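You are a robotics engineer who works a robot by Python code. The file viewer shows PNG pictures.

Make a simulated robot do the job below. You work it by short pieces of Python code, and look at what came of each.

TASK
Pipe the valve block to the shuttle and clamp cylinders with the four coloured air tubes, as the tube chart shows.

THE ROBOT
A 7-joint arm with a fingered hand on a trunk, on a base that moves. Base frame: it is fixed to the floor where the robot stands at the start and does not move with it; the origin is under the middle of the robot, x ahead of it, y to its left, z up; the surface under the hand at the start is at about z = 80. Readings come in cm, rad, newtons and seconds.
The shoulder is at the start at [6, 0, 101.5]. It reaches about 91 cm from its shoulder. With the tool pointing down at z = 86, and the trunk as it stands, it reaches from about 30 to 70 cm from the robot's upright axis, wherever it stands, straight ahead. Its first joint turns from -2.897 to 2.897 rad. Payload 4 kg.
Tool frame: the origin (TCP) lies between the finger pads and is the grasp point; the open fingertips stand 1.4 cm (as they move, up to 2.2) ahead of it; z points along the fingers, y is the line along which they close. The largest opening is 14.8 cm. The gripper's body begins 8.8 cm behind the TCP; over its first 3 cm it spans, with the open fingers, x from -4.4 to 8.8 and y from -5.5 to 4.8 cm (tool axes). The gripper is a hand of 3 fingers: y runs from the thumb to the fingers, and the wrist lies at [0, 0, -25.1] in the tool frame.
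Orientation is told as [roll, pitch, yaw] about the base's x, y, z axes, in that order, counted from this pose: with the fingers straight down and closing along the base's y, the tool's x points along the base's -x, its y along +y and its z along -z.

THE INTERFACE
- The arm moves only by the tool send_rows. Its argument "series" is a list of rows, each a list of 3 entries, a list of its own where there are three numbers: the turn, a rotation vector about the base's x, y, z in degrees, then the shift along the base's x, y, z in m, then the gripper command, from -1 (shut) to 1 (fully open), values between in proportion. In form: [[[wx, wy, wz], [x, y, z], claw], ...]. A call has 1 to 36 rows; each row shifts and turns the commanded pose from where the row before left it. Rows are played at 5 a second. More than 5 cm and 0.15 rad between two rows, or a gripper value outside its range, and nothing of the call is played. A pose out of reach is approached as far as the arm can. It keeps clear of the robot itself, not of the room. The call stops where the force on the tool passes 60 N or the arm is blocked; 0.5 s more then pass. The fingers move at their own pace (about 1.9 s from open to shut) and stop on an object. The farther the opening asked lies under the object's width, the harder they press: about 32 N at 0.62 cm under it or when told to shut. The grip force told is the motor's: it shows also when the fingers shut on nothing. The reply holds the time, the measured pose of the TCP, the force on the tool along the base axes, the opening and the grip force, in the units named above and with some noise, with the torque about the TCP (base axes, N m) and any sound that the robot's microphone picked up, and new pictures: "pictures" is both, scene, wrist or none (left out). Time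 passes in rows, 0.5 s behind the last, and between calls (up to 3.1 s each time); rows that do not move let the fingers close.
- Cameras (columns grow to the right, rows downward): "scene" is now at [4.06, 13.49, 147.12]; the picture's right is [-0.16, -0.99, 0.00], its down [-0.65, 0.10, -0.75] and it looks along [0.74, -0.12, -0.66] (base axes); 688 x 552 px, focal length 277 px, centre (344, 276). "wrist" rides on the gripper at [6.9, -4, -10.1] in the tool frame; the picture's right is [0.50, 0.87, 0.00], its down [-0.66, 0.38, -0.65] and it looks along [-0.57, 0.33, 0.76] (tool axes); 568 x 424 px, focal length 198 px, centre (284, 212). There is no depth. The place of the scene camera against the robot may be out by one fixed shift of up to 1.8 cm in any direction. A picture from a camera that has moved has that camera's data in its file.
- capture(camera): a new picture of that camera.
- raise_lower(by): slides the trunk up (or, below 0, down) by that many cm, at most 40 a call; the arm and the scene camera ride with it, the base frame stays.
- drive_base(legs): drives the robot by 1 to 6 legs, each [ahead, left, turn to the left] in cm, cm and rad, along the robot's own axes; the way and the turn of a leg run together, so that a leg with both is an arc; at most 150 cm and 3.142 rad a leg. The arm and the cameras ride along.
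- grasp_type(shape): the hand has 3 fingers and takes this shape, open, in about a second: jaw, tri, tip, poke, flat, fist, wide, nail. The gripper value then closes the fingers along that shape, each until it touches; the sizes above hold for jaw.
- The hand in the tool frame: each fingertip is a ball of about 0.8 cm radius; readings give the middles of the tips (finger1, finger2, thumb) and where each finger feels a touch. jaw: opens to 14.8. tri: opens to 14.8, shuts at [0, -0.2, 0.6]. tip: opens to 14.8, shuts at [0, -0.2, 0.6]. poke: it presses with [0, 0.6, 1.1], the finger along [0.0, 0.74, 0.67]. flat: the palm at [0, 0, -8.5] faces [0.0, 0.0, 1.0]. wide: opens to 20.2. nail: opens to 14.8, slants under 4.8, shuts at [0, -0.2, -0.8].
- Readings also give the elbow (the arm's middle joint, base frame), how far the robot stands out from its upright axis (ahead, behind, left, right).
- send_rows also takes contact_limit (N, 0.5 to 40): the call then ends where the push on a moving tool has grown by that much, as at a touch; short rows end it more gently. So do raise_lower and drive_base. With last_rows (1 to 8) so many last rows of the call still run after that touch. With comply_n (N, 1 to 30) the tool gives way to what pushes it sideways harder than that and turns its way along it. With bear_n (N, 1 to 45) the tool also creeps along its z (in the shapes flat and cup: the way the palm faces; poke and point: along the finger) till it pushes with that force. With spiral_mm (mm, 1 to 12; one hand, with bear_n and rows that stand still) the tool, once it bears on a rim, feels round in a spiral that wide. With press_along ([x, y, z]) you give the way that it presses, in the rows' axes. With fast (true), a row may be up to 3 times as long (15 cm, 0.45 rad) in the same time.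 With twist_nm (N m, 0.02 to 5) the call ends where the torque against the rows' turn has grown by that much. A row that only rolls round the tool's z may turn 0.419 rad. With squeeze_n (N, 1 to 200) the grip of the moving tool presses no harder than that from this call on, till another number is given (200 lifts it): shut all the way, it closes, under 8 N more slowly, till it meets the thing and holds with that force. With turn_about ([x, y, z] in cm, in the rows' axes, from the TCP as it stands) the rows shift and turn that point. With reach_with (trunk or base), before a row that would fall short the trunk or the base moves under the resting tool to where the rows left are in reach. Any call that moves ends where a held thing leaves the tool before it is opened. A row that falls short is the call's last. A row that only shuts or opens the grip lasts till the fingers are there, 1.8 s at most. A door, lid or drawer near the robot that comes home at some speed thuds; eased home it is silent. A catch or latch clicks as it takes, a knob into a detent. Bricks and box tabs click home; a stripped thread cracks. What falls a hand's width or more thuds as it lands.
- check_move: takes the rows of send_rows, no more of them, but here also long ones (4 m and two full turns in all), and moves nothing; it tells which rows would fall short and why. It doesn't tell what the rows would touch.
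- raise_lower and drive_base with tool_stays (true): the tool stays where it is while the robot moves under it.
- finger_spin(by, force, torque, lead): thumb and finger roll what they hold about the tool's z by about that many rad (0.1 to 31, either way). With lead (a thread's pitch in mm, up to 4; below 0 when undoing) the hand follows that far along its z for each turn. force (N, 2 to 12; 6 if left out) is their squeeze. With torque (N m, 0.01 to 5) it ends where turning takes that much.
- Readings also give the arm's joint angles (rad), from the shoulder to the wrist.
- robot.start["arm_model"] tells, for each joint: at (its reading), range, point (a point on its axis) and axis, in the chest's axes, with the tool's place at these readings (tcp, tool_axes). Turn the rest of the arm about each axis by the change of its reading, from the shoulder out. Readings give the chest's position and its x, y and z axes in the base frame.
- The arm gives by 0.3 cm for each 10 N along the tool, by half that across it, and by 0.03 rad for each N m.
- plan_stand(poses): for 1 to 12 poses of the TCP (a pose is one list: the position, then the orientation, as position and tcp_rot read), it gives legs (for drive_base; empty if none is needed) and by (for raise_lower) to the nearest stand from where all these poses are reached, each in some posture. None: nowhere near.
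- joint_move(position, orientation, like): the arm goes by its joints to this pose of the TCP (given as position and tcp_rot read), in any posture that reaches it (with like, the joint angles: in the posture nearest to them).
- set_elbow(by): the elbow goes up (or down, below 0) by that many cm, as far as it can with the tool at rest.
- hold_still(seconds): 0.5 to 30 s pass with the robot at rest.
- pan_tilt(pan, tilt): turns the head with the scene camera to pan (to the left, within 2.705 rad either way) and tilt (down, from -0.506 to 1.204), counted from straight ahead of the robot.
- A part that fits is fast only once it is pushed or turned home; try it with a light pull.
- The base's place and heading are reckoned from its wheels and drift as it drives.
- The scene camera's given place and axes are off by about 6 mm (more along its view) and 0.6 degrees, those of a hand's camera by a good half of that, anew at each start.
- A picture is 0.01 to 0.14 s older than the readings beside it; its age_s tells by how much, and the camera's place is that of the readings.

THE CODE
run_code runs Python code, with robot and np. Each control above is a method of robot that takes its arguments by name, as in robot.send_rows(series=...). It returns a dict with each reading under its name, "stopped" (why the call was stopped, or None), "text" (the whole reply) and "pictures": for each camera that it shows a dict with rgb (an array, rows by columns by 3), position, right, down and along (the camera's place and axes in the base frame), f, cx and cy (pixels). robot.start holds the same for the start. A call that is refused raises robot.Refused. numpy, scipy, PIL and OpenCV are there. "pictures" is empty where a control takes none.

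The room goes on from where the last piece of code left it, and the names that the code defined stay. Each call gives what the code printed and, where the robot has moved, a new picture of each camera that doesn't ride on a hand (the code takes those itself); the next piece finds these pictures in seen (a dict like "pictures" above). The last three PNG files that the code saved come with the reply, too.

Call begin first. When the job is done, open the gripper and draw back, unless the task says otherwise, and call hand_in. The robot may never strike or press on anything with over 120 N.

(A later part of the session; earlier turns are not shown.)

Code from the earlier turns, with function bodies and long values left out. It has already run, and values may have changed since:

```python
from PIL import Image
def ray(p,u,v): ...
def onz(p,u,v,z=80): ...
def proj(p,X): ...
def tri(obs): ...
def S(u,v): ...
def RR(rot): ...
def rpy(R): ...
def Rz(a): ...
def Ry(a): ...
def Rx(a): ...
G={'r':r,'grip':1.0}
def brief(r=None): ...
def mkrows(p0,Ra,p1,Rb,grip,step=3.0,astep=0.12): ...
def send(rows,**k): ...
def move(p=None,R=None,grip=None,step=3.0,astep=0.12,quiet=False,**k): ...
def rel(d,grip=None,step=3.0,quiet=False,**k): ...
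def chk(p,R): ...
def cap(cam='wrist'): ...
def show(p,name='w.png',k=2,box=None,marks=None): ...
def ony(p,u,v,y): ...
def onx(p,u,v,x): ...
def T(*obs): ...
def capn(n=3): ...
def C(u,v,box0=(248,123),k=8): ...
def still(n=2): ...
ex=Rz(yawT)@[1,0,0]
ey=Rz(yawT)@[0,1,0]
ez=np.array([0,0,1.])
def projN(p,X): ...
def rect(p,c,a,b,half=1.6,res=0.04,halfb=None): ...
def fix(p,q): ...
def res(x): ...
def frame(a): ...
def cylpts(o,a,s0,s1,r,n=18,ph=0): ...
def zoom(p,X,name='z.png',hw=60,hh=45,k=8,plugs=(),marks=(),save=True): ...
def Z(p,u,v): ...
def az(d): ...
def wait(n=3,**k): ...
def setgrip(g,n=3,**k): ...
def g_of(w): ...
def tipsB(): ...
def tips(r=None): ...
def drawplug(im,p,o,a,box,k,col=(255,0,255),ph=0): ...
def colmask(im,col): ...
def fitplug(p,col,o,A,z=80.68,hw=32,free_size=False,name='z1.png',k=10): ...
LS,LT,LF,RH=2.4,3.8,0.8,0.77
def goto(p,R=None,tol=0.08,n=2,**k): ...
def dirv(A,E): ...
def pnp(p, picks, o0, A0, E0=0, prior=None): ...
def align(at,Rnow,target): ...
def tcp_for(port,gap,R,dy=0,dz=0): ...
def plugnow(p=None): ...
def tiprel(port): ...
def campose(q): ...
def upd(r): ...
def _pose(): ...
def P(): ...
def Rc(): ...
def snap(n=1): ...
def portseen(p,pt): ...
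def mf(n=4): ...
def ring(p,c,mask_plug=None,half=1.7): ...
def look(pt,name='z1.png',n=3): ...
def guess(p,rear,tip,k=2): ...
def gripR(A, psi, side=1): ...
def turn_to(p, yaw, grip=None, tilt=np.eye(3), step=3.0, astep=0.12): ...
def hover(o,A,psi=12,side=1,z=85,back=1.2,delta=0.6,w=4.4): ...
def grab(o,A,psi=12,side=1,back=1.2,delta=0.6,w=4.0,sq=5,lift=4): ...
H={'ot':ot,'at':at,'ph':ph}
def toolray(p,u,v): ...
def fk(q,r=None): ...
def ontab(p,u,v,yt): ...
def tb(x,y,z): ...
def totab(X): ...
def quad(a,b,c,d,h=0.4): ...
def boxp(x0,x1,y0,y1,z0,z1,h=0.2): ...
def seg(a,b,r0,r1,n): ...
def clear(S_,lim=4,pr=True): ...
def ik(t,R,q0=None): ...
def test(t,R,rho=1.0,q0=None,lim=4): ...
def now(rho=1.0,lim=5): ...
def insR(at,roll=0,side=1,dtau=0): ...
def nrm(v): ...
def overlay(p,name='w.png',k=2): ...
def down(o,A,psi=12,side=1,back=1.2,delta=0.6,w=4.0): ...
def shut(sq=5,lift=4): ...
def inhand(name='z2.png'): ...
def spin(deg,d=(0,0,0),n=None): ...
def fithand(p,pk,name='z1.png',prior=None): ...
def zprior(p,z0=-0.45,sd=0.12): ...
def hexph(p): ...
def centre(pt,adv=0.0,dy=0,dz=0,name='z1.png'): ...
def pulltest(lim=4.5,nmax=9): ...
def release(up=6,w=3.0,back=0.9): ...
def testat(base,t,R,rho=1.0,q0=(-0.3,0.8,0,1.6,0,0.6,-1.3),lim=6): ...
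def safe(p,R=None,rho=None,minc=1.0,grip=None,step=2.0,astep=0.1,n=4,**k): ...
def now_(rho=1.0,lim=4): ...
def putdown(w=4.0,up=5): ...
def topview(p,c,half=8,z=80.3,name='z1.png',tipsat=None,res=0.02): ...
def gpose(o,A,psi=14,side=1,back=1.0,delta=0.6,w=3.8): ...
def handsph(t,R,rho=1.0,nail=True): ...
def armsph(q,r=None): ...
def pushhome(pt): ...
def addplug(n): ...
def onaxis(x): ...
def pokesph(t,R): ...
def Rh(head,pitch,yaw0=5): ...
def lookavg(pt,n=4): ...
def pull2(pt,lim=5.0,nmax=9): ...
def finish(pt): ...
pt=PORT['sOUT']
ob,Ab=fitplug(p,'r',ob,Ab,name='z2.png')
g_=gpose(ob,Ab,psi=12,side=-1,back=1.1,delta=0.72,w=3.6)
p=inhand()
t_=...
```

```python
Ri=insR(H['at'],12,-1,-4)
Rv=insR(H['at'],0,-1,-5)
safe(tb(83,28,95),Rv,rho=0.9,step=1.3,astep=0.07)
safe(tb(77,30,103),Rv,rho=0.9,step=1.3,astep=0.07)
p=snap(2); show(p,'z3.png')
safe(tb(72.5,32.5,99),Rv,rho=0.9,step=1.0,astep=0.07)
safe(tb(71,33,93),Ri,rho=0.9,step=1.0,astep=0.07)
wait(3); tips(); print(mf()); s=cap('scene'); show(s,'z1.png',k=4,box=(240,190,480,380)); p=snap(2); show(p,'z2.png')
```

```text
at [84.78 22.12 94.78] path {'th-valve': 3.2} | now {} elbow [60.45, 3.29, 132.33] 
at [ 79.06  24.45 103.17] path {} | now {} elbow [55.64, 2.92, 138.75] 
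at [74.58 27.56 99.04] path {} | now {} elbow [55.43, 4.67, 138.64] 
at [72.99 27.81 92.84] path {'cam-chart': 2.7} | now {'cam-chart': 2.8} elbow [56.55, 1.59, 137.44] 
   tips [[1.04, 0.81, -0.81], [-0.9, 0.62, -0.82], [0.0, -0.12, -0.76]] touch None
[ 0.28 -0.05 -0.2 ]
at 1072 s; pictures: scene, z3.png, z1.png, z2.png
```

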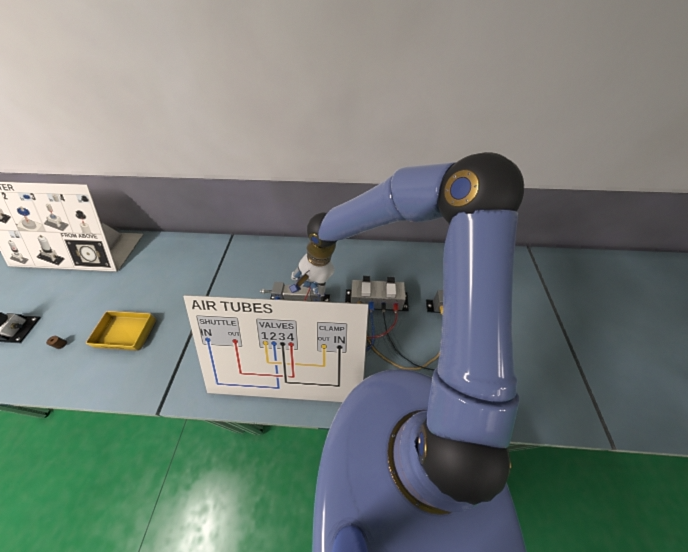

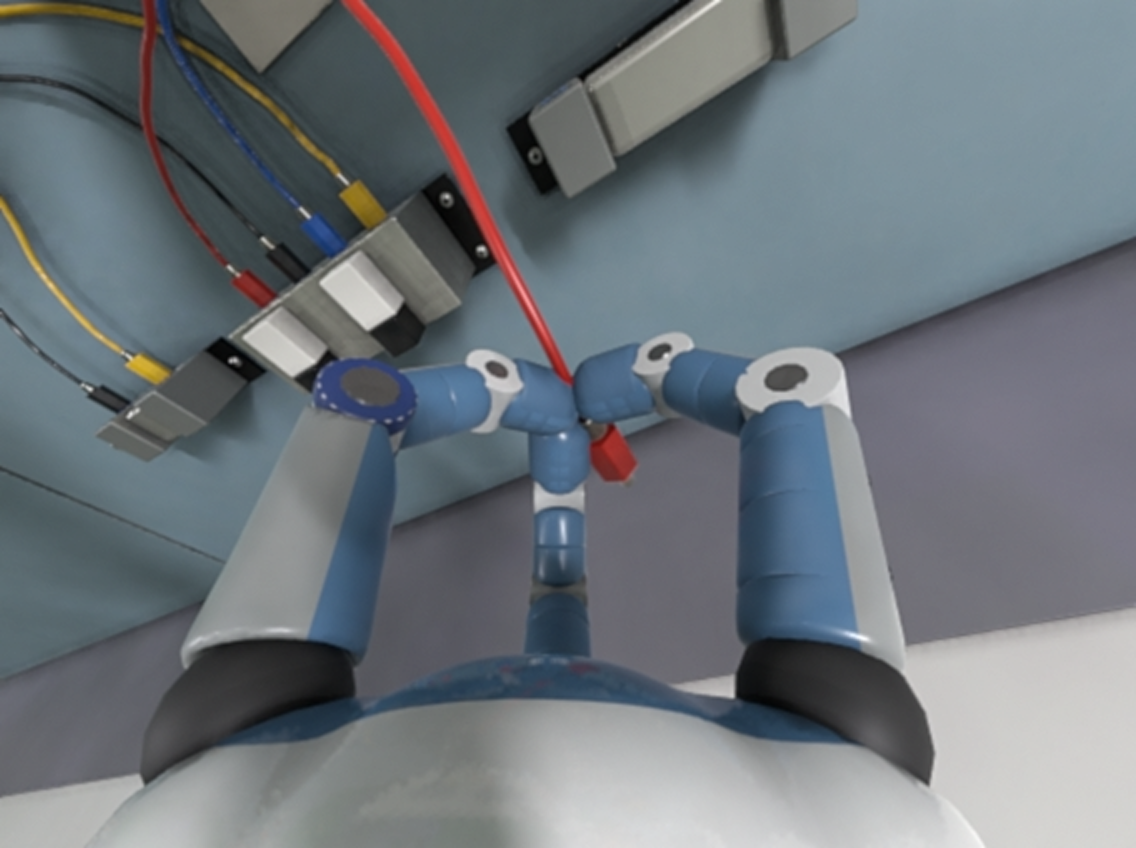

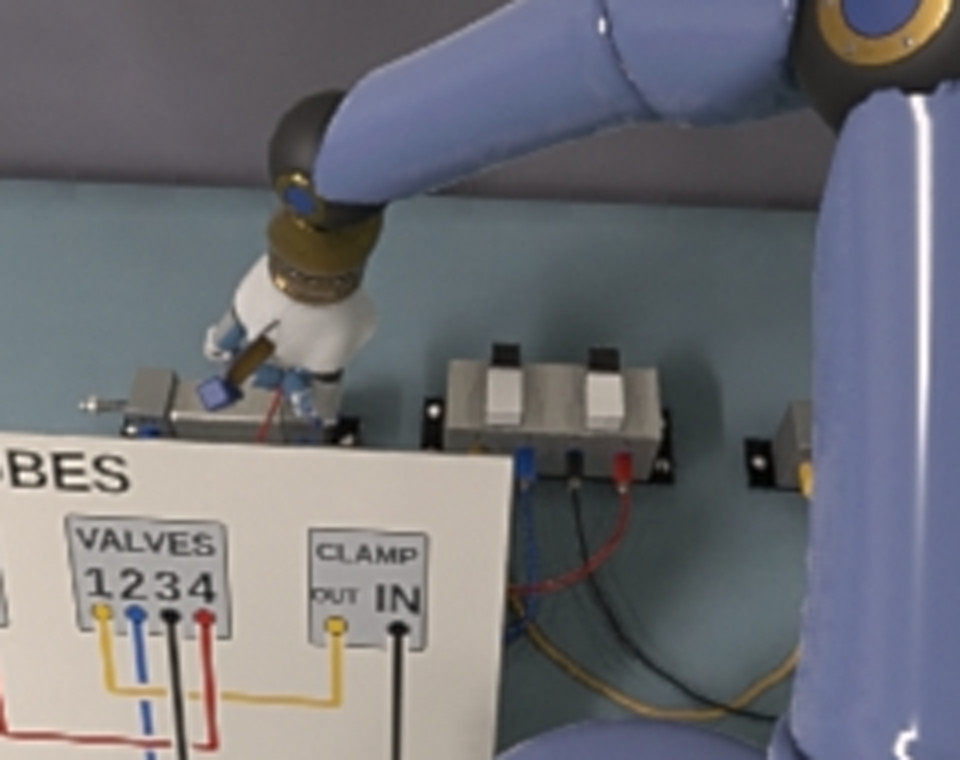

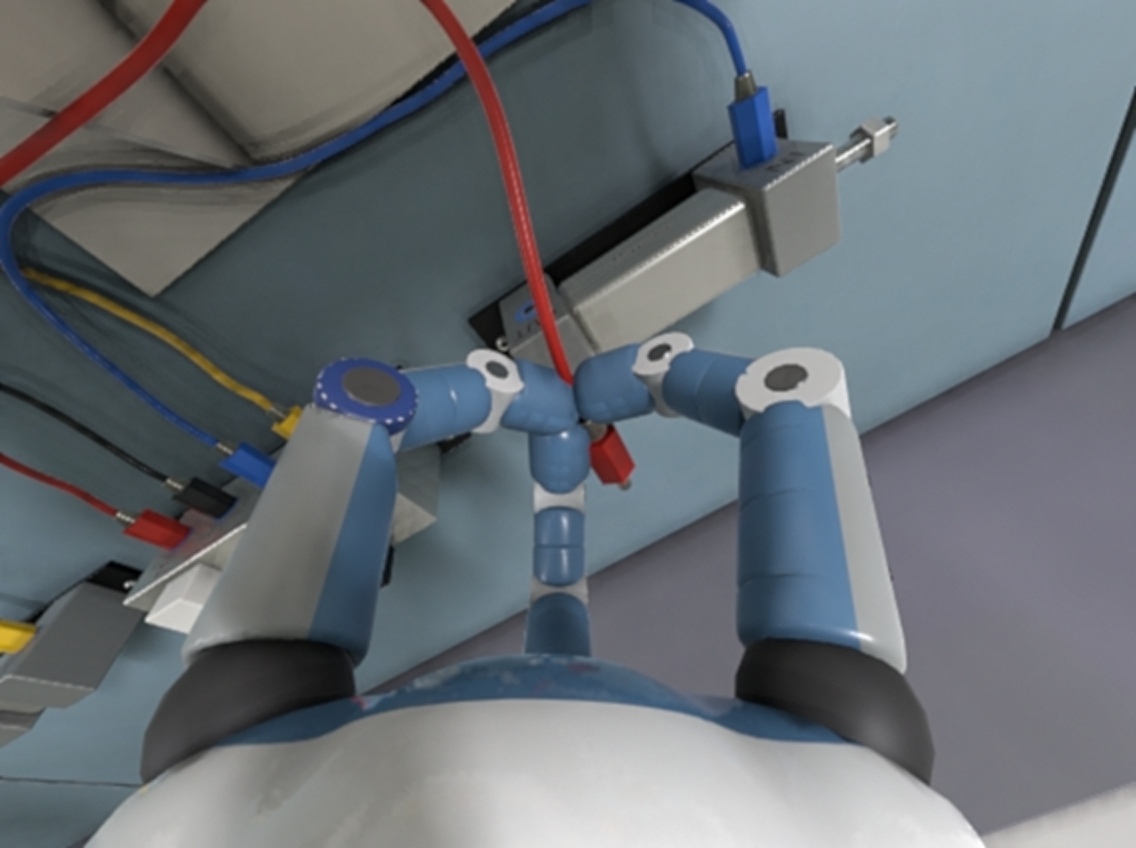

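```python
Ri=insR(H['at'],10,-1,-4.5)
for gap,dz in ((-0.8,6.0),(0.9,4.0),(1.0,2),(1.0,0)):
    t_=tcp_for(pt,gap,Ri,dz=dz); q,e=ik(t_,Ri); print(totab(t_),clear({**handsph(t_,Ri,0.9),**armsph(q)},3,pr=False))
for gap,dz in ((-0.8,6.0),(0.9,4.0),(1.0,0)):
    r=safe(tcp_for(pt,gap,Ri,dz=dz),Ri,rho=0.9,step=0.5,contact_limit=3,minc=0.9)
    if r['stopped']: break
wait(2); tips(); print(mf())
p=inhand(); show(p,'z3.png'); look(pt);
```

```text
[67.16 32.36 89.64] {'cam-chart': 1.3}
[65.46 32.36 87.64] {'palm-chart': 2.5, 'cam-chart': 0.8, 'th-chart': 2.5}
[65.36 32.36 85.64] {'palm-chart': 2.2, 'cam-chart': 1.7, 'f2-shuttle': 2.5, 'th-chart': 2.1}
[65.36 32.36 83.64] {'palm-chart': 2.1, 'cam-chart': 2.7, 'f2-shuttle': 1.9, 'th-chart': 1.7, 'fore-chart': 2.2}
at [69.25 27.64 89.81] path {'cam-chart': 1.3, 'f2-shuttle': 3.7} | now {'cam-chart': 1.2, 'f2-shuttle': 3.8} elbow [56.37, 3.82, 137.72] 
Traceback (most recent call last):
  File "code163", line 5, in <module>
    r=safe(tcp_for(pt,gap,Ri,dz=dz),Ri,rho=0.9,step=0.5,contact_limit=3,minc=0.9)
  File "code68", line 10, in safe
    if worst and min(worst.values())<minc: raise RuntimeError('too close %s'%worst)
                                           ^^^^^^^^^^^^^^^^^^^^^^^^^^^^^^^^^^^^^^^^
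RuntimeError: too close {'cam-chart': 0.8, 'f2-shuttle': 3.3, 'th-chart': 2.5, 'palm-chart': 2.5}
at 1079 s; pictures: scene
```

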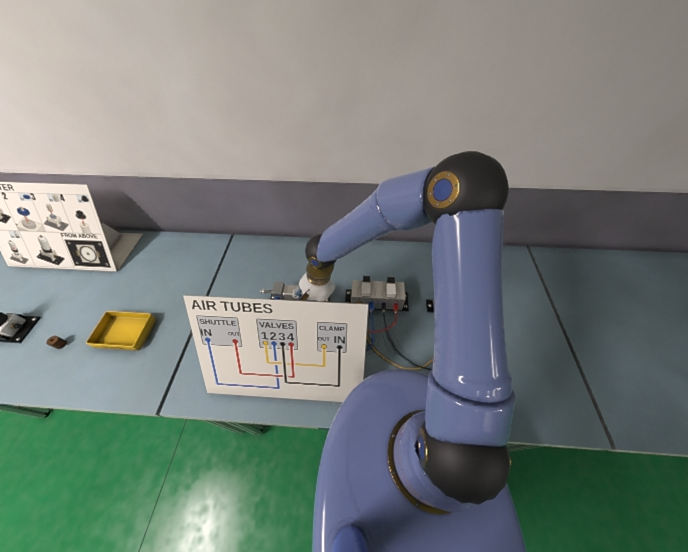

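```python
Rj=insR(H['at'],10,-1,-9)
legs=[(-0.6,5.2,Rj),(0.7,3.7,Rj),(0.8,1.5,Rj),(1.0,0,Ri)]
for gap,dz,R_ in legs:
    t_=tcp_for(pt,gap,R_,dz=dz); q,e=ik(t_,R_); print(totab(t_),clear({**handsph(t_,R_,0.9),**armsph(q)},3,pr=False))
for gap,dz,R_ in legs:
    r=safe(tcp_for(pt,gap,R_,dz=dz),R_,rho=0.9,step=0.5,astep=0.03,contact_limit=3,minc=1.0)
    if r['stopped']: break
wait(2); tips(); print(mf())
p=inhand(); show(p,'z3.png'); look(pt);
```

```text
[66.95 32.29 89.24] {'cam-chart': 1.7}
[65.65 32.29 87.74] {'cam-chart': 1.3, 'f2-shuttle': 3.0, 'th-chart': 2.9}
[65.55 32.29 85.54] {'cam-chart': 2.4, 'f2-shuttle': 2.0, 'th-chart': 2.4}
[65.36 32.36 83.64] {'palm-chart': 2.1, 'cam-chart': 2.7, 'f2-shuttle': 1.9, 'th-chart': 1.7, 'fore-chart': 2.2}
at [69.18 27.5  89.23] path {'cam-chart': 1.2, 'f2-shuttle': 3.2} | now {'cam-chart': 1.8, 'f2-shuttle': 3.1} elbow [57.69, 2.39, 136.06] 
at [67.65 27.66 87.73] path {'cam-chart': 1.3, 'f2-shuttle': 2.9, 'th-chart': 2.9} | now {'cam-chart': 1.3, 'f2-shuttle': 3.1, 'th-chart': 2.9} elbow [58.01, 3.02, 136.15] 
at [67.7  27.65 85.55] path {'cam-chart': 1.3, 'f2-shuttle': 2.0, 'th-chart': 2.4} | now {'cam-chart': 2.4, 'f2-shuttle': 2.0, 'th-chart': 2.4} elbow [58.91, 3.49, 134.5] 
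at [67.46 27.7  83.59] path {'palm-chart': 2.1, 'cam-chart': 2.4, 'f2-shuttle': 1.9, 'th-chart': 1.7, 'fore-chart': 2.2} | now {'palm-chart': 2.3, 'cam-chart': 2.7, 'f2-shuttle': 1.9, 'th-chart': 1.7, 'fore-chart': 2.4} elbow [58.4, 6.84, 135.32] 
   tips [[1.04, 0.81, -0.81], [-0.87, 0.61, -0.76], [0.0, -0.12, -0.76]] touch None
[-0.13 -0.13 -0.04]
ring [73.68 27.74 84.  ] score 0.97 model tip rel [-1.01  0.06 -0.07]
at 1094 s; pictures: scene, z2.png, z3.png, z1.png
```

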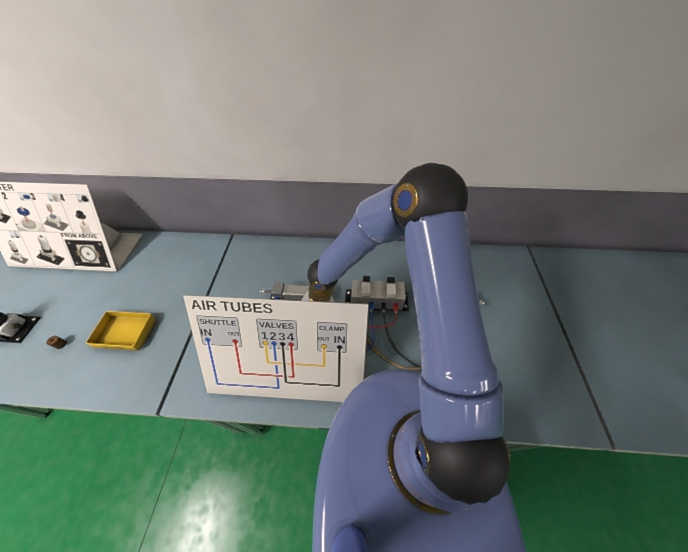

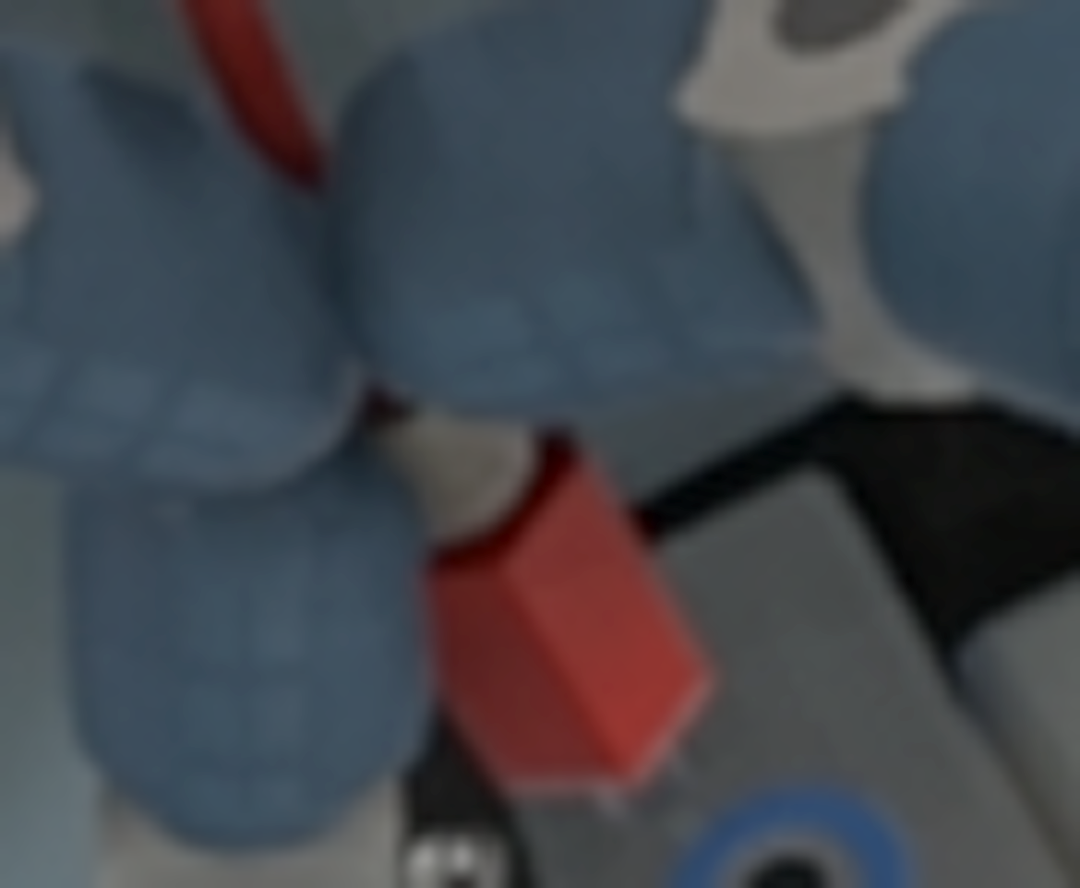

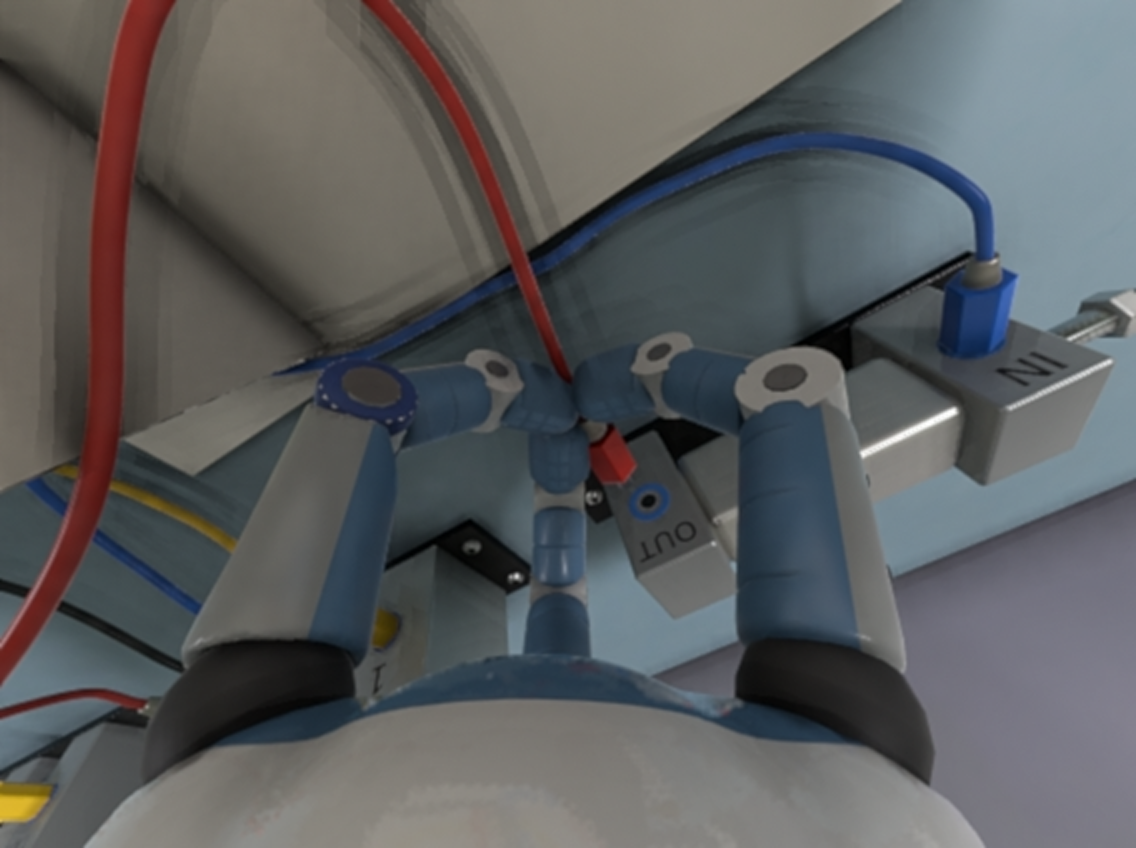

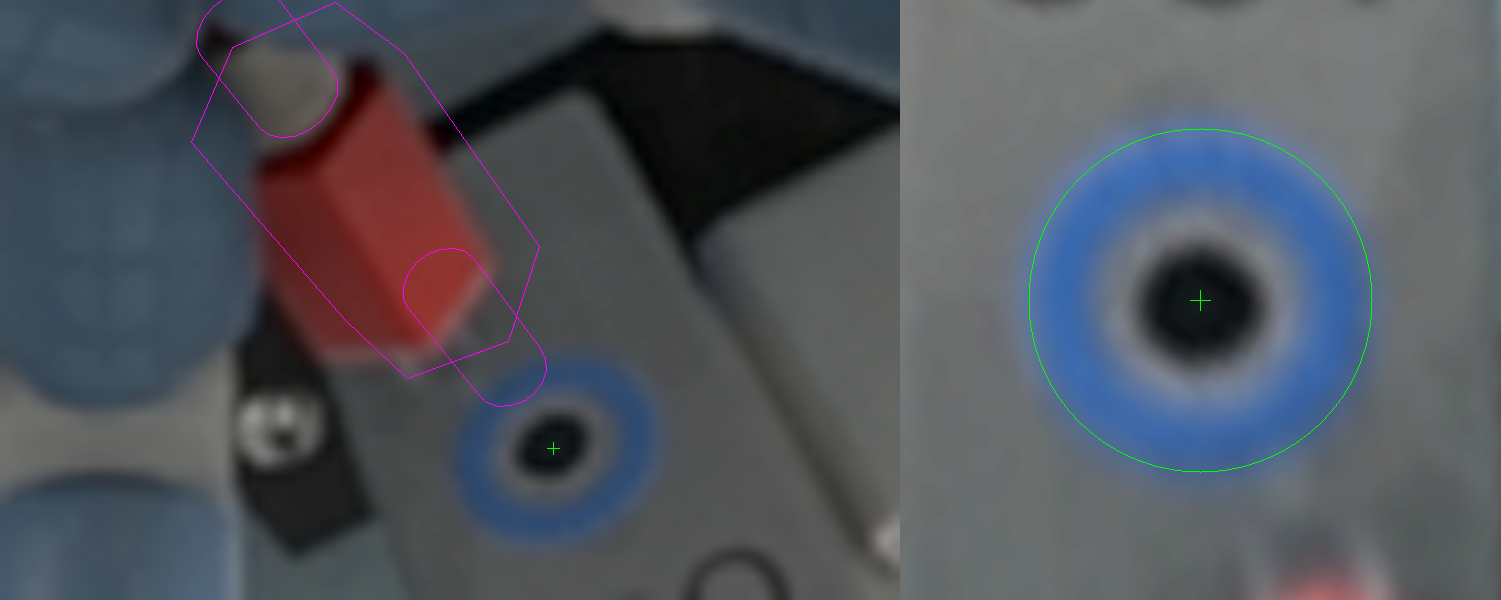

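```python
fithand(p,[(LS,0,720,680),(LS,1,632,783),(LS,2,507,787),(0,0,577,445),(0,1,503,567)],name='z1.png',prior=zprior(p,-0.38))
for roll in (8,15,22):
  for dt in (0,-3,-5):
    R_=insR(H['at'],roll,-1,dt); out=[]
    for gap in (0.6,0,-1.5):
        t_=tcp_for(pt,gap,R_); q,e=ik(t_,R_); out.append(clear({**handsph(t_,R_,0.9),**armsph(q)},2.0,pr=False))
    print(roll,dt,out)
```

```text
rear [68.78 27.99 84.21] az -8.0 el -8.0 rms 0.43 sd [0.1  0.03 0.11 0.56 0.78]
 in tool: rear [-0.28  1.38 -0.48] axis [-0.58  0.8   0.17] tip [-2.46  4.37  0.15]
 angle from finger2 23.9 tau 9.7 rear ahead 1.18
8 0 [{'palm-chart': -0.1, 'f2-shuttle': 1.4, 'th-chart': 1.7, 'fore-chart': -0.1}, {'palm-chart': 0.5, 'f2-shuttle': 0.9, 'fore-chart': 0.5}, {'palm-chart': 1.9, 'f2-shuttle': -0.0, 'fore-chart': 1.9}]
8 -3 [{'palm-chart': 1.2, 'f2-shuttle': 1.2, 'th-chart': 1.9, 'fore-chart': 1.2}, {'palm-chart': 1.8, 'f2-shuttle': 0.8, 'fore-chart': 1.8}, {'f2-shuttle': -0.1}]
8 -5 [{'f2-shuttle': 1.2, 'th-chart': 2.0}, {'f2-shuttle': 0.7}, {'f2-shuttle': -0.1}]
15 0 [{'palm-chart': -0.3, 'f2-shuttle': 1.6, 'th-chart': 1.5, 'fore-chart': -0.2}, {'palm-chart': 0.3, 'f2-shuttle': 1.1, 'th-chart': 1.9, 'fore-chart': 0.4}, {'palm-chart': 1.8, 'f2-shuttle': 0.1, 'fore-chart': 1.9}]
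15 -3 [{'palm-chart': 1.1, 'f2-shuttle': 1.4, 'th-chart': 1.6, 'fore-chart': 1.1}, {'palm-chart': 1.7, 'f2-shuttle': 1.0, 'fore-chart': 1.7}, {'f2-shuttle': 0.0}]
15 -5 [{'palm-chart': 2.0, 'f2-shuttle': 1.4, 'th-chart': 1.7, 'fore-chart': 2.0}, {'f2-shuttle': 1.0}, {'f2-shuttle': 0.0}]
22 0 [{'palm-chart': -0.2, 'f2-shuttle': 1.8, 'th-chart': 1.3, 'fore-chart': -0.3}, {'palm-chart': 0.3, 'f2-shuttle': 1.3, 'th-chart': 1.7, 'fore-chart': 0.3}, {'palm-chart': 1.8, 'f2-shuttle': 0.2, 'fore-chart': 1.7}]
22 -3 [{'palm-chart': 1.0, 'f2-shuttle': 1.7, 'th-chart': 1.3, 'fore-chart': 1.0}, {'palm-chart': 1.6, 'f2-shuttle': 1.2, 'th-chart': 1.8, 'fore-chart': 1.6}, {'f2-shuttle': 0.1}]
22 -5 [{'palm-chart': 1.8, 'f2-shuttle': 1.6, 'th-chart': 1.4, 'fore-chart': 1.9}, {'f2-shuttle': 1.2, 'th-chart': 1.9}, {'f2-shuttle': 0.1}]
at 1094 s; pictures: z1.png
```

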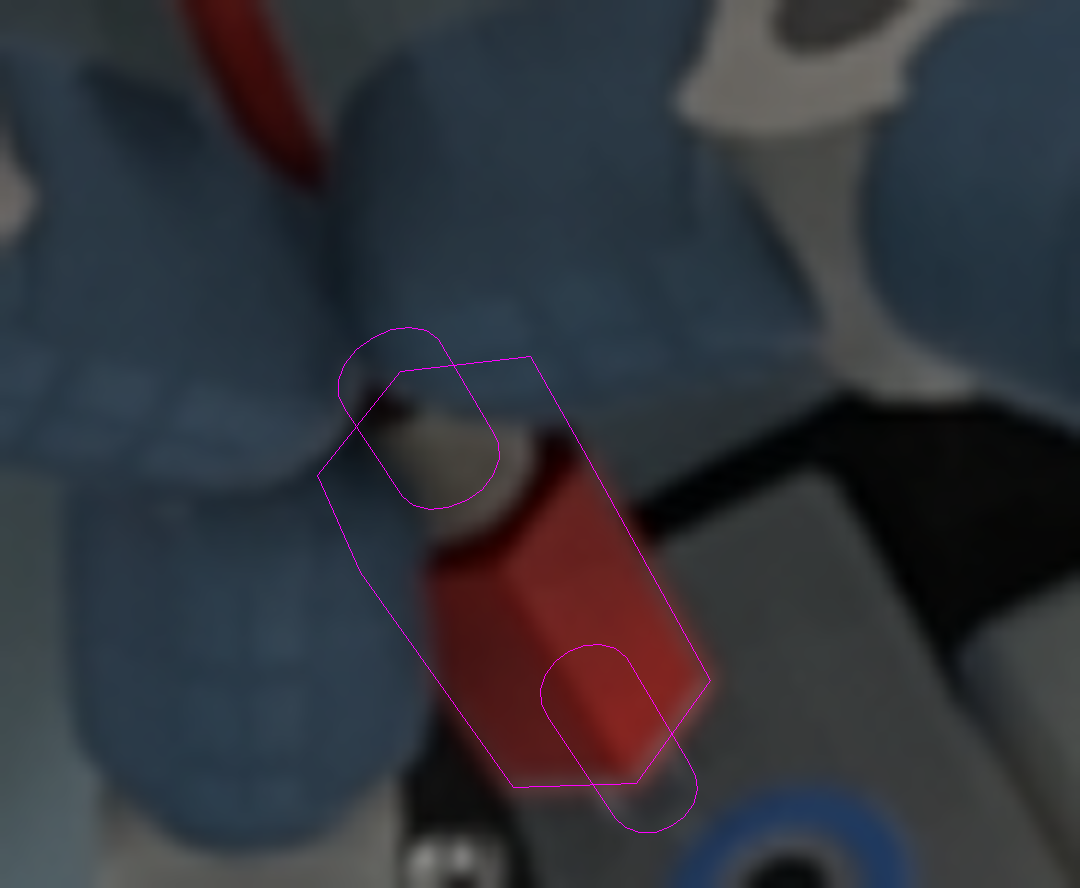

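```python
Ri=insR(H['at'],18,-1,-4)
safe(tcp_for(pt,0.95,Ri),Ri,rho=0.9,step=0.4,astep=0.03,contact_limit=3)
centre(pt,0.3); centre(pt,0.1); look(pt); now(0.9); p=inhand()
```

```text
at [67.59 27.66 83.68] path {'palm-chart': 1.1, 'cam-chart': 2.5, 'f2-shuttle': 1.7, 'th-chart': 1.3, 'fore-chart': 1.1} | now {'palm-chart': 1.0, 'cam-chart': 2.3, 'f2-shuttle': 2.0, 'th-chart': 1.1, 'fore-chart': 1.0} elbow [57.37, 7.68, 136.6] 
ring [73.68 27.68 84.1 ] score 0.97 model tip rel [-1.1  -0.02  0.08]
ring [73.69 27.8  84.02] score 0.98 model tip rel [-0.62 -0.04 -0.12]
ring [73.69 27.84 84.02] score 0.98 model tip rel [-0.51 -0.06 -0.09]
clear {'palm-chart': 1.5, 'cam-chart': 2.9, 'f1-shuttle': 4.8, 'f2-shuttle': 1.5, 'th-chart': 1.6, 'fore-chart': 1.5}
at 1097 s; pictures: scene, z1.png, z2.png
```

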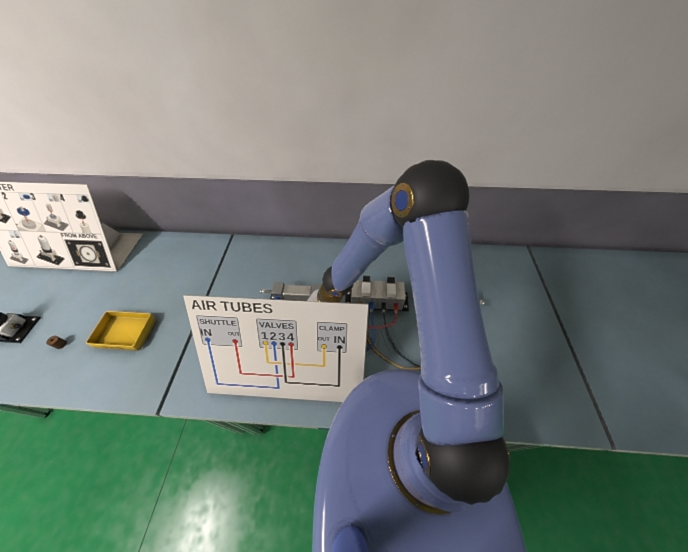

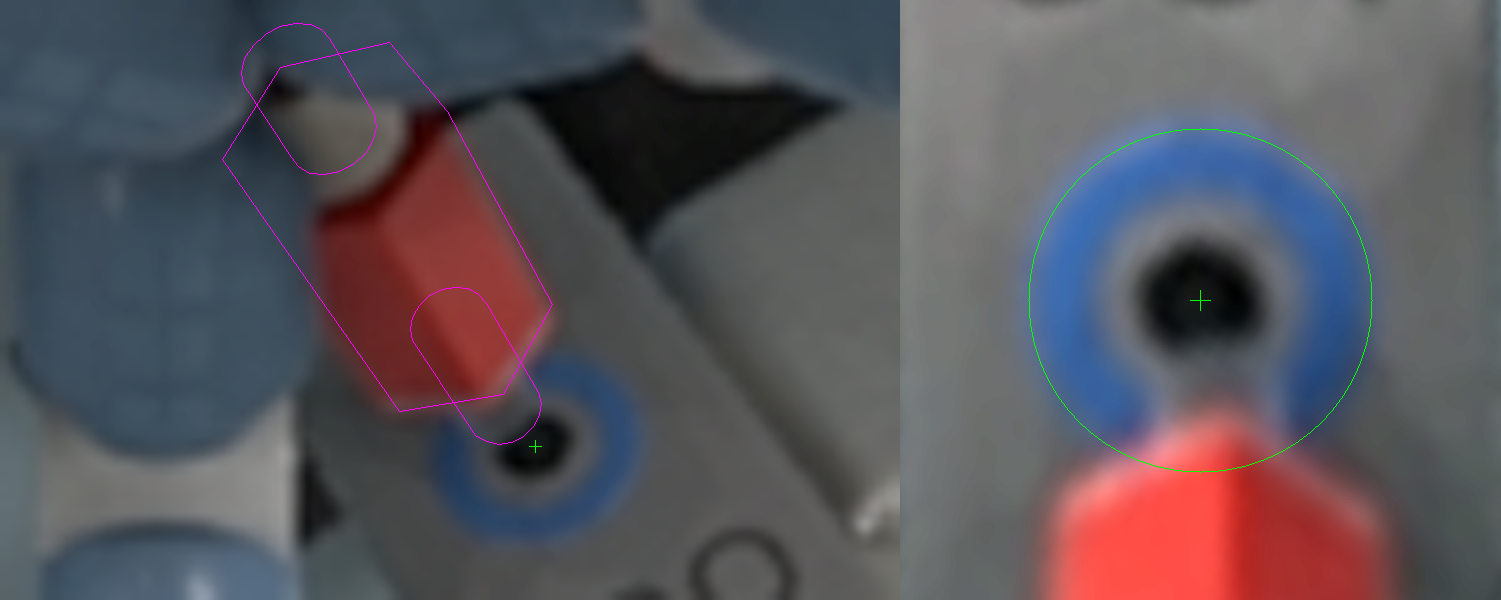

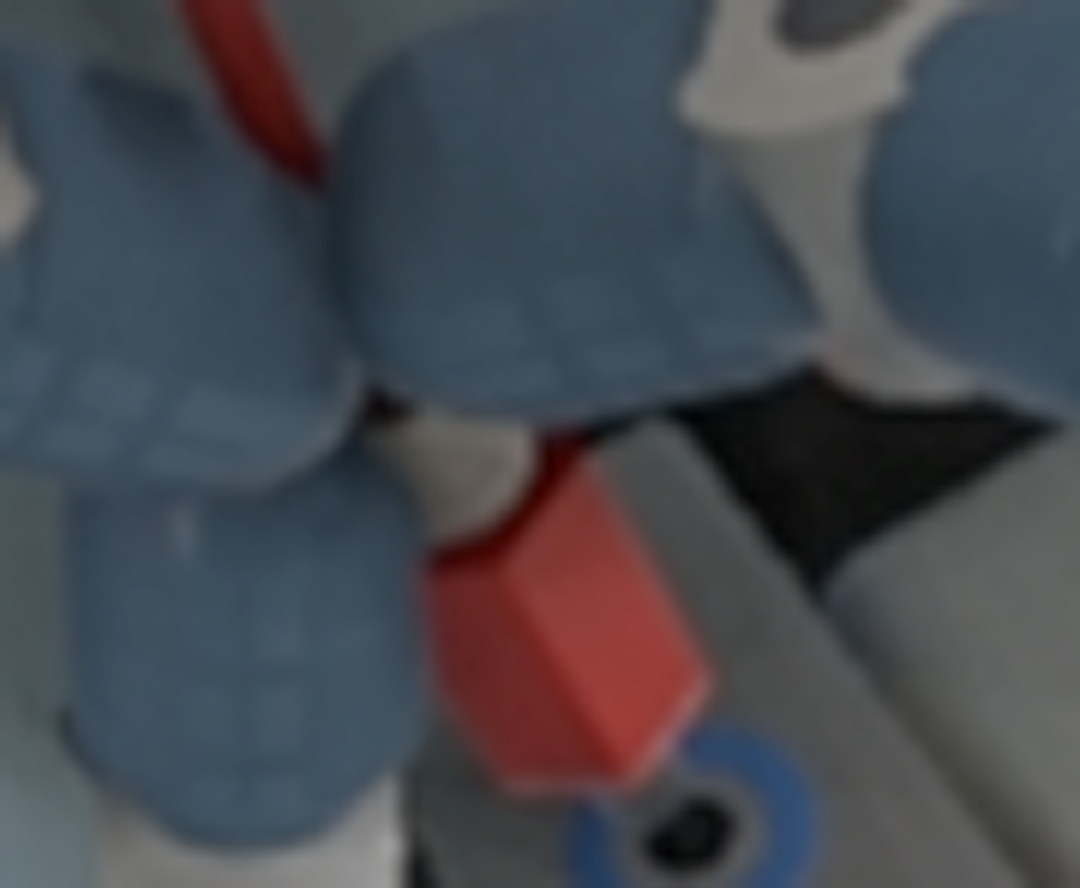

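```python
rel(ey*0.08+ez*0.08,quiet=True)
r=rel(ex*1.1,step=0.1,contact_limit=2); tips(); print(mf()); now(0.9)
p,X,e=look(pt)
```

```text
t 1100.0 pos [68.91, 27.81, 83.71] rot [0.266, 0.202, -1.008] F [-1.1, -1.2, 0.0] T [0.01, 0.01, -0.03] w 0.0 ff 5.0 stop stopped in row 10: the force on the tool changed by as much as was asked; the commanded pose now lies on the row's line, as far along as the tool got
    joints allow a turn about the tool's z of [4.363, -4.189]
    stopped in row 10 the force on the tool changed by as much as was asked; the commanded pose now lies on the row's line, as far along as the tool got
   tips [[1.07, 0.68, -0.82], [-0.92, 0.51, -0.79], [-0.07, -0.22, -0.78]] touch None
[-0.61  0.27 -0.37]
clear {'palm-chart': 2.2, 'cam-chart': 3.4, 'f1-shuttle': 4.1, 'f2-shuttle': 0.9, 'th-chart': 2.3, 'th-shuttle': 4.8, 'fore-chart': 2.2}
ring [73.69 27.86 84.06] score 0.98 model tip rel [0.16 0.1  0.1 ]
at 1101 s; pictures: scene, z1.png
```

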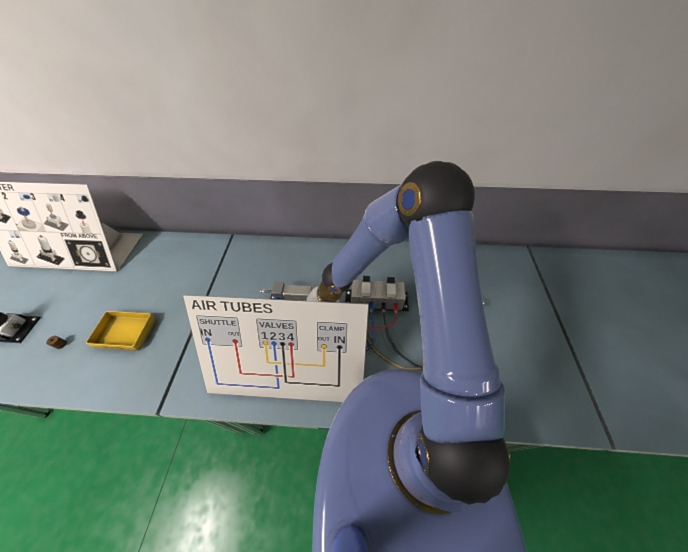

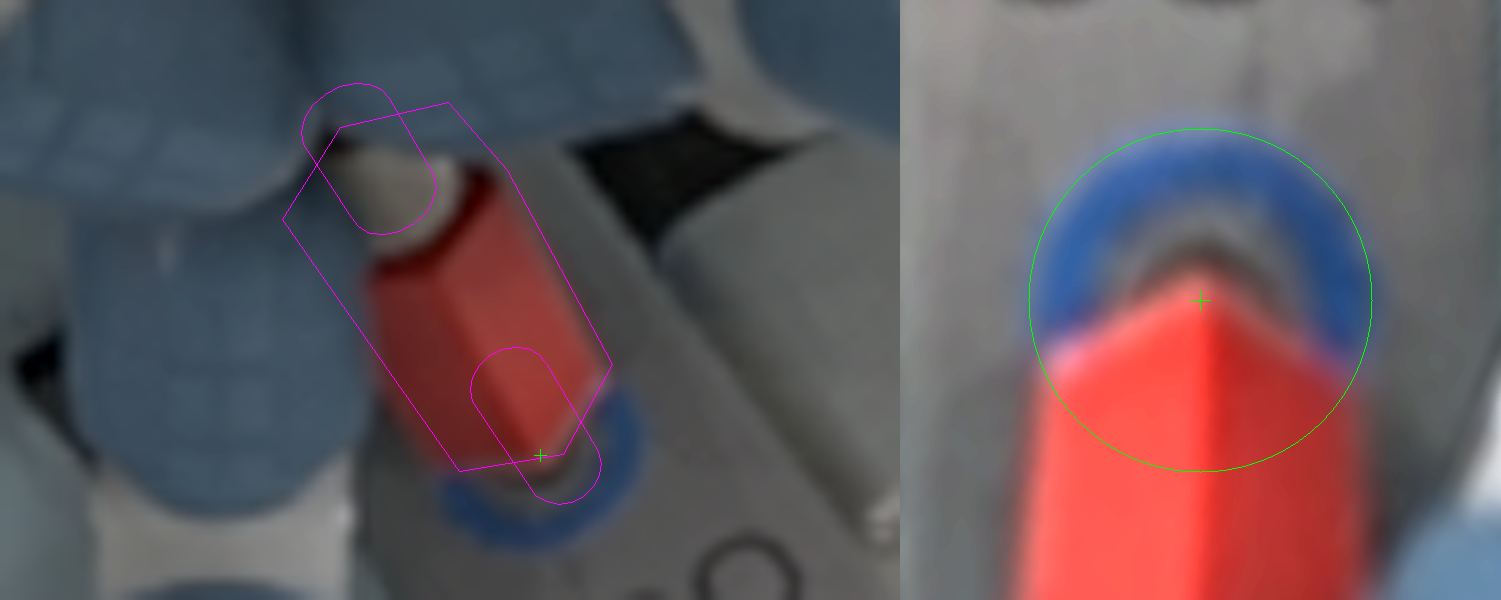

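```python
ta=X-P()
r=send([[list(map(float,-ey*1.5/3)),list(map(float,(-ez*0.17-ey*0.07+ex*0.05)/300)),-1.0]]*3,turn_about=list(map(float,ta))); print(mf(),now_(0.9))
r=setgrip(-1,3,squeeze_n=14)
r=rel(ex*1.3,step=0.1,contact_limit=9); tips(); f=mf(); print(f,now_(0.9))
p=snap(4); _=zoom(p,pt-ex*1.5,'z2.png',hw=45,hh=37,k=12,marks=[pt]); im,_=rect(p,pt-ez*0.8,-ey,-ez,half=2.2,res=0.008); Image.fromarray(np.clip(im.astype(float)*110/np.median(im),0,255).astype(np.uint8)).save('z1.png')
```

```text
[-1.23 -0.01  0.14] {'palm-chart': 1.4, 'cam-chart': 3.4, 'f2-shuttle': 1.0, 'th-chart': 2.0, 'fore-chart': 1.5}
t 1106.4 pos [69.6, 27.76, 83.22] rot [0.291, 0.176, -0.995] F [-4.9, 0.0, 0.6] T [-0.03, -0.1, 0.03] w 0.0 ff 13.9 stop stopped in row 13: the force on the tool changed by as much as was asked; the commanded pose now lies on the row's line, as far along as the tool got
    touch [[0.39, 0.87, -0.72], None, None]
    joints allow a turn about the tool's z of [4.538, -4.189]
    stopped in row 13 the force on the tool changed by as much as was asked; the commanded pose now lies on the row's line, as far along as the tool got
   tips [[1.08, 0.68, -0.82], [-0.76, 0.45, -0.93], [0.01, -0.25, -0.91]] touch [[0.39, 0.87, -0.72], None, None]
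[-5.15  0.33  0.51] {'palm-chart': 2.1, 'cam-chart': 3.4, 'f1-shuttle': 3.5, 'f2-shuttle': 0.7, 'th-chart': 2.5, 'fore-chart': 2.1}
at 1107 s; pictures: scene, z2.png, z1.png
```

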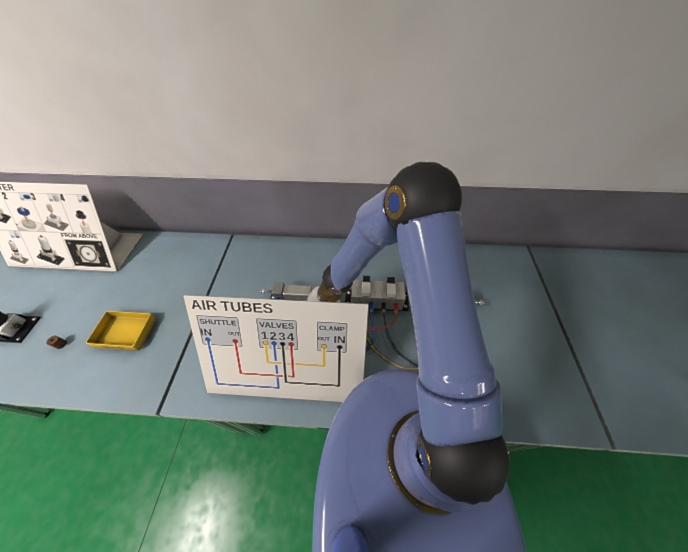

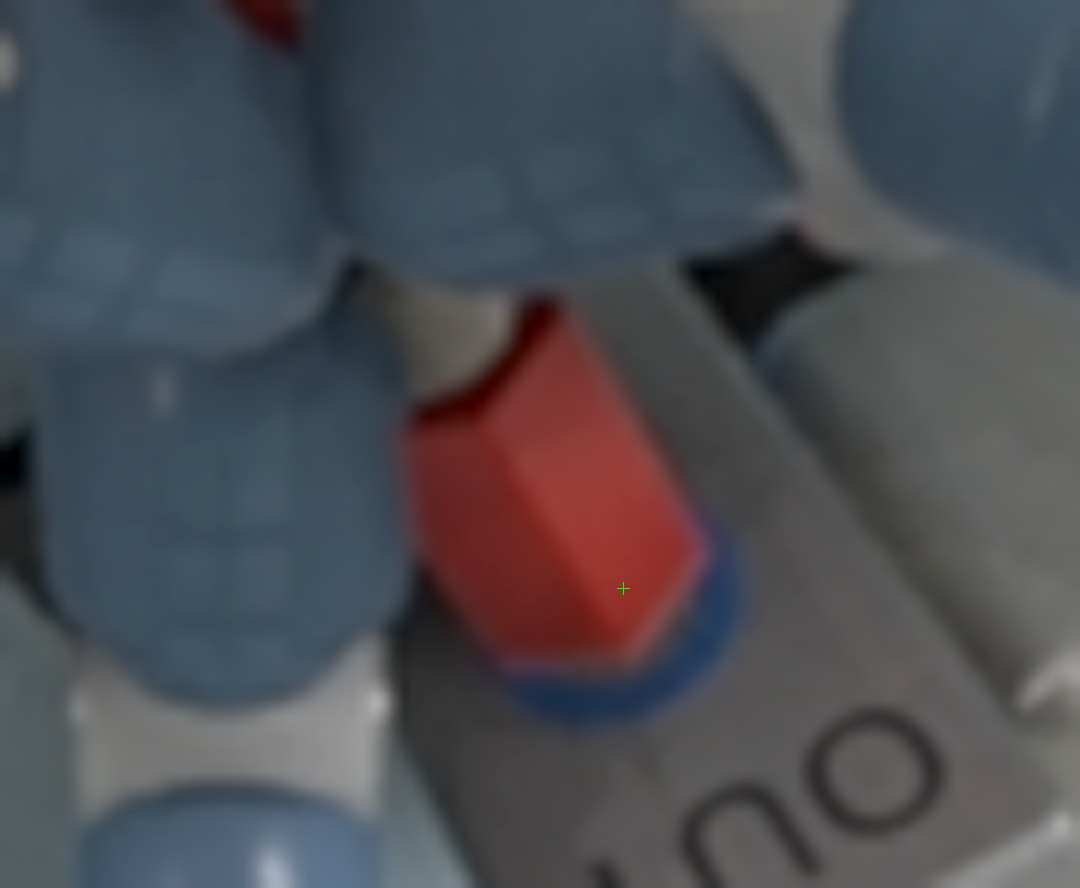

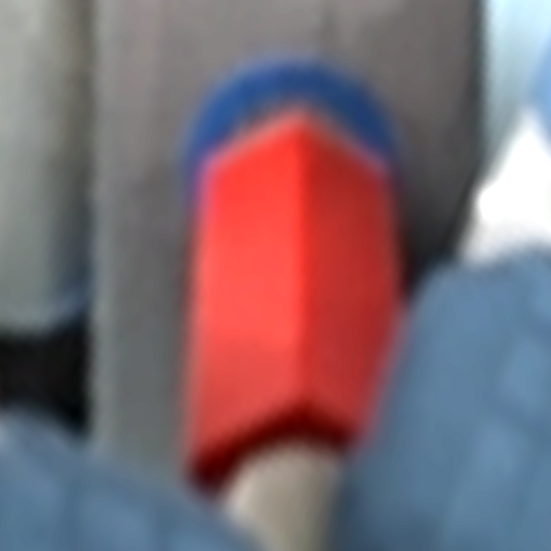

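```python
setgrip(-1,3,squeeze_n=15)
r=rel(ex*1.4,step=0.1,contact_limit=max(8,18.5+f[0])); tips(); f=mf(); print(f,now_(0.9))
p=snap(4); _=zoom(p,pt-ex*1.5,'z2.png',hw=45,hh=37,k=12,marks=[pt]); im,_=rect(p,pt-ez*0.8,-ey,-ez,half=2.2,res=0.008); Image.fromarray(np.clip(im.astype(float)*110/np.median(im),0,255).astype(np.uint8)).save('z1.png')
```

```text
t 1111.1 pos [70.24, 27.67, 83.22] rot [0.291, 0.176, -0.995] F [-7.8, 0.9, 1.2] T [0.0, -0.1, -0.04] w 0.0 ff 14.6 stop stopped in row 13: the force on the tool changed by as much as was asked; the commanded pose now lies on the row's line, as far along as the tool got
    touch [[0.52, 0.9, -0.67], None, None]
    joints allow a turn about the tool's z of [4.538, -4.189]
    heard snap
    stopped in row 13 the force on the tool changed by as much as was asked; the commanded pose now lies on the row's line, as far along as the tool got
   tips [[1.07, 0.64, -0.79], [-0.81, 0.43, -0.91], [0.01, -0.25, -0.91]] touch [[0.52, 0.9, -0.67], None, None]
[-6.5   1.88 -0.03] {'palm-chart': 2.8, 'cam-chart': 3.6, 'f1-shuttle': 2.8, 'f2-shuttle': 0.1, 'th-chart': 3.2, 'th-shuttle': 3.4, 'fore-chart': 2.7}
at 1112 s; pictures: scene, z2.png, z1.png
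```

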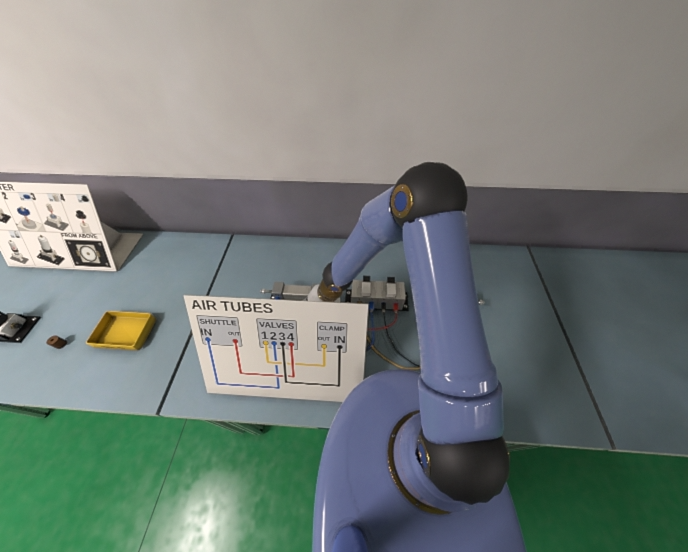

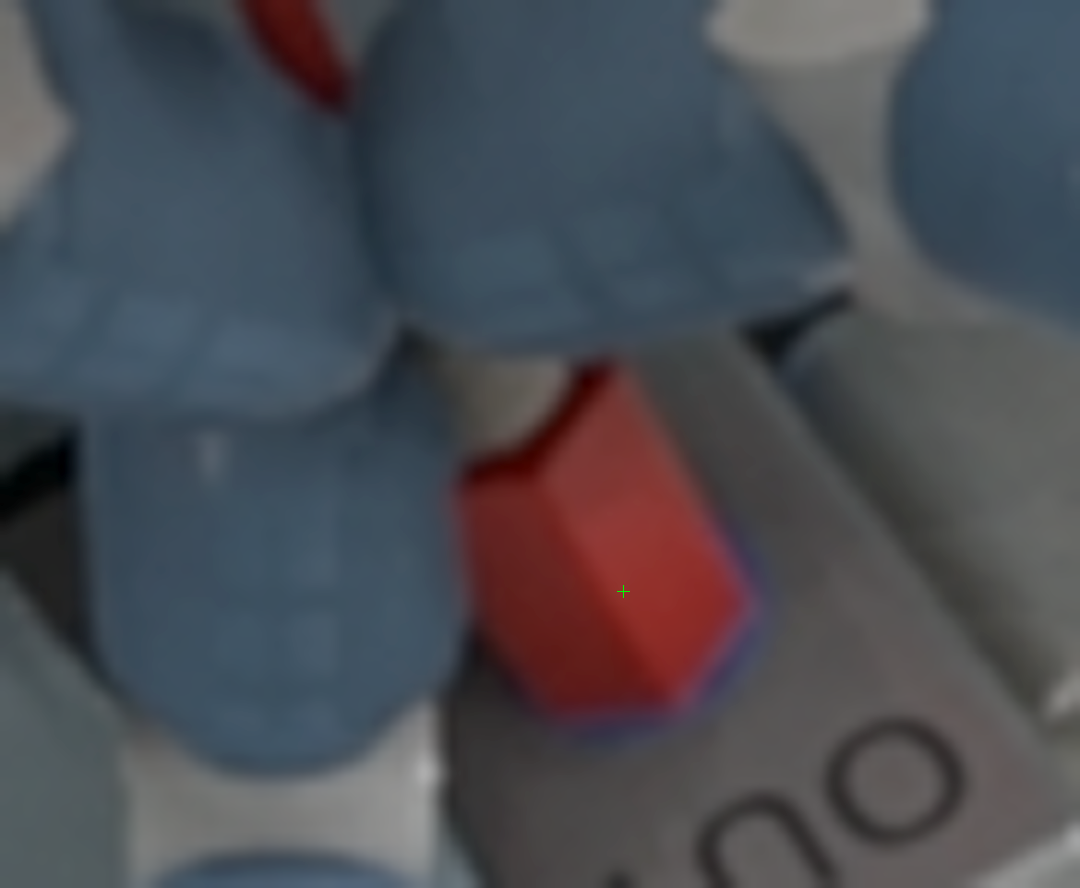

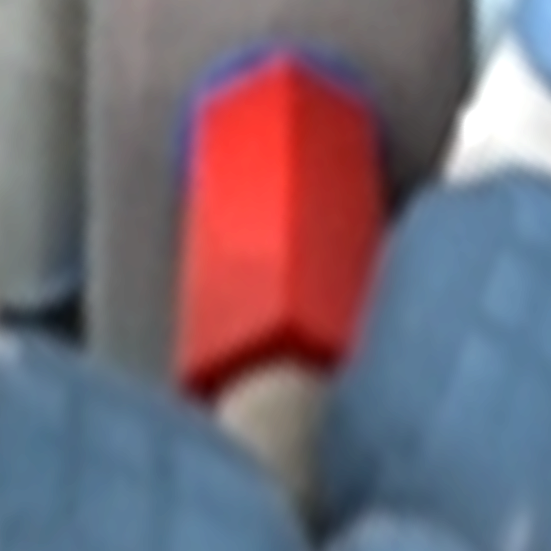

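```python
rel(ey*0.09-ex*0.1,quiet=True); print(mf())
F=pull2(pt,lim=4.7)
```

```text
[-6.33  0.44  1.15]
[-4.18  0.2   1.65]   | [-2.04 -0.05  0.61]   | [-0.07 -0.02  0.34]   | [ 1.63 -0.31  0.71]   | [ 2.74 -0.16 -0.12]   | [ 3.71 -0.13  0.57]   | [ 4.91 -0.02 -0.36]   |
at 1121 s; pictures: scene, z1.png
```

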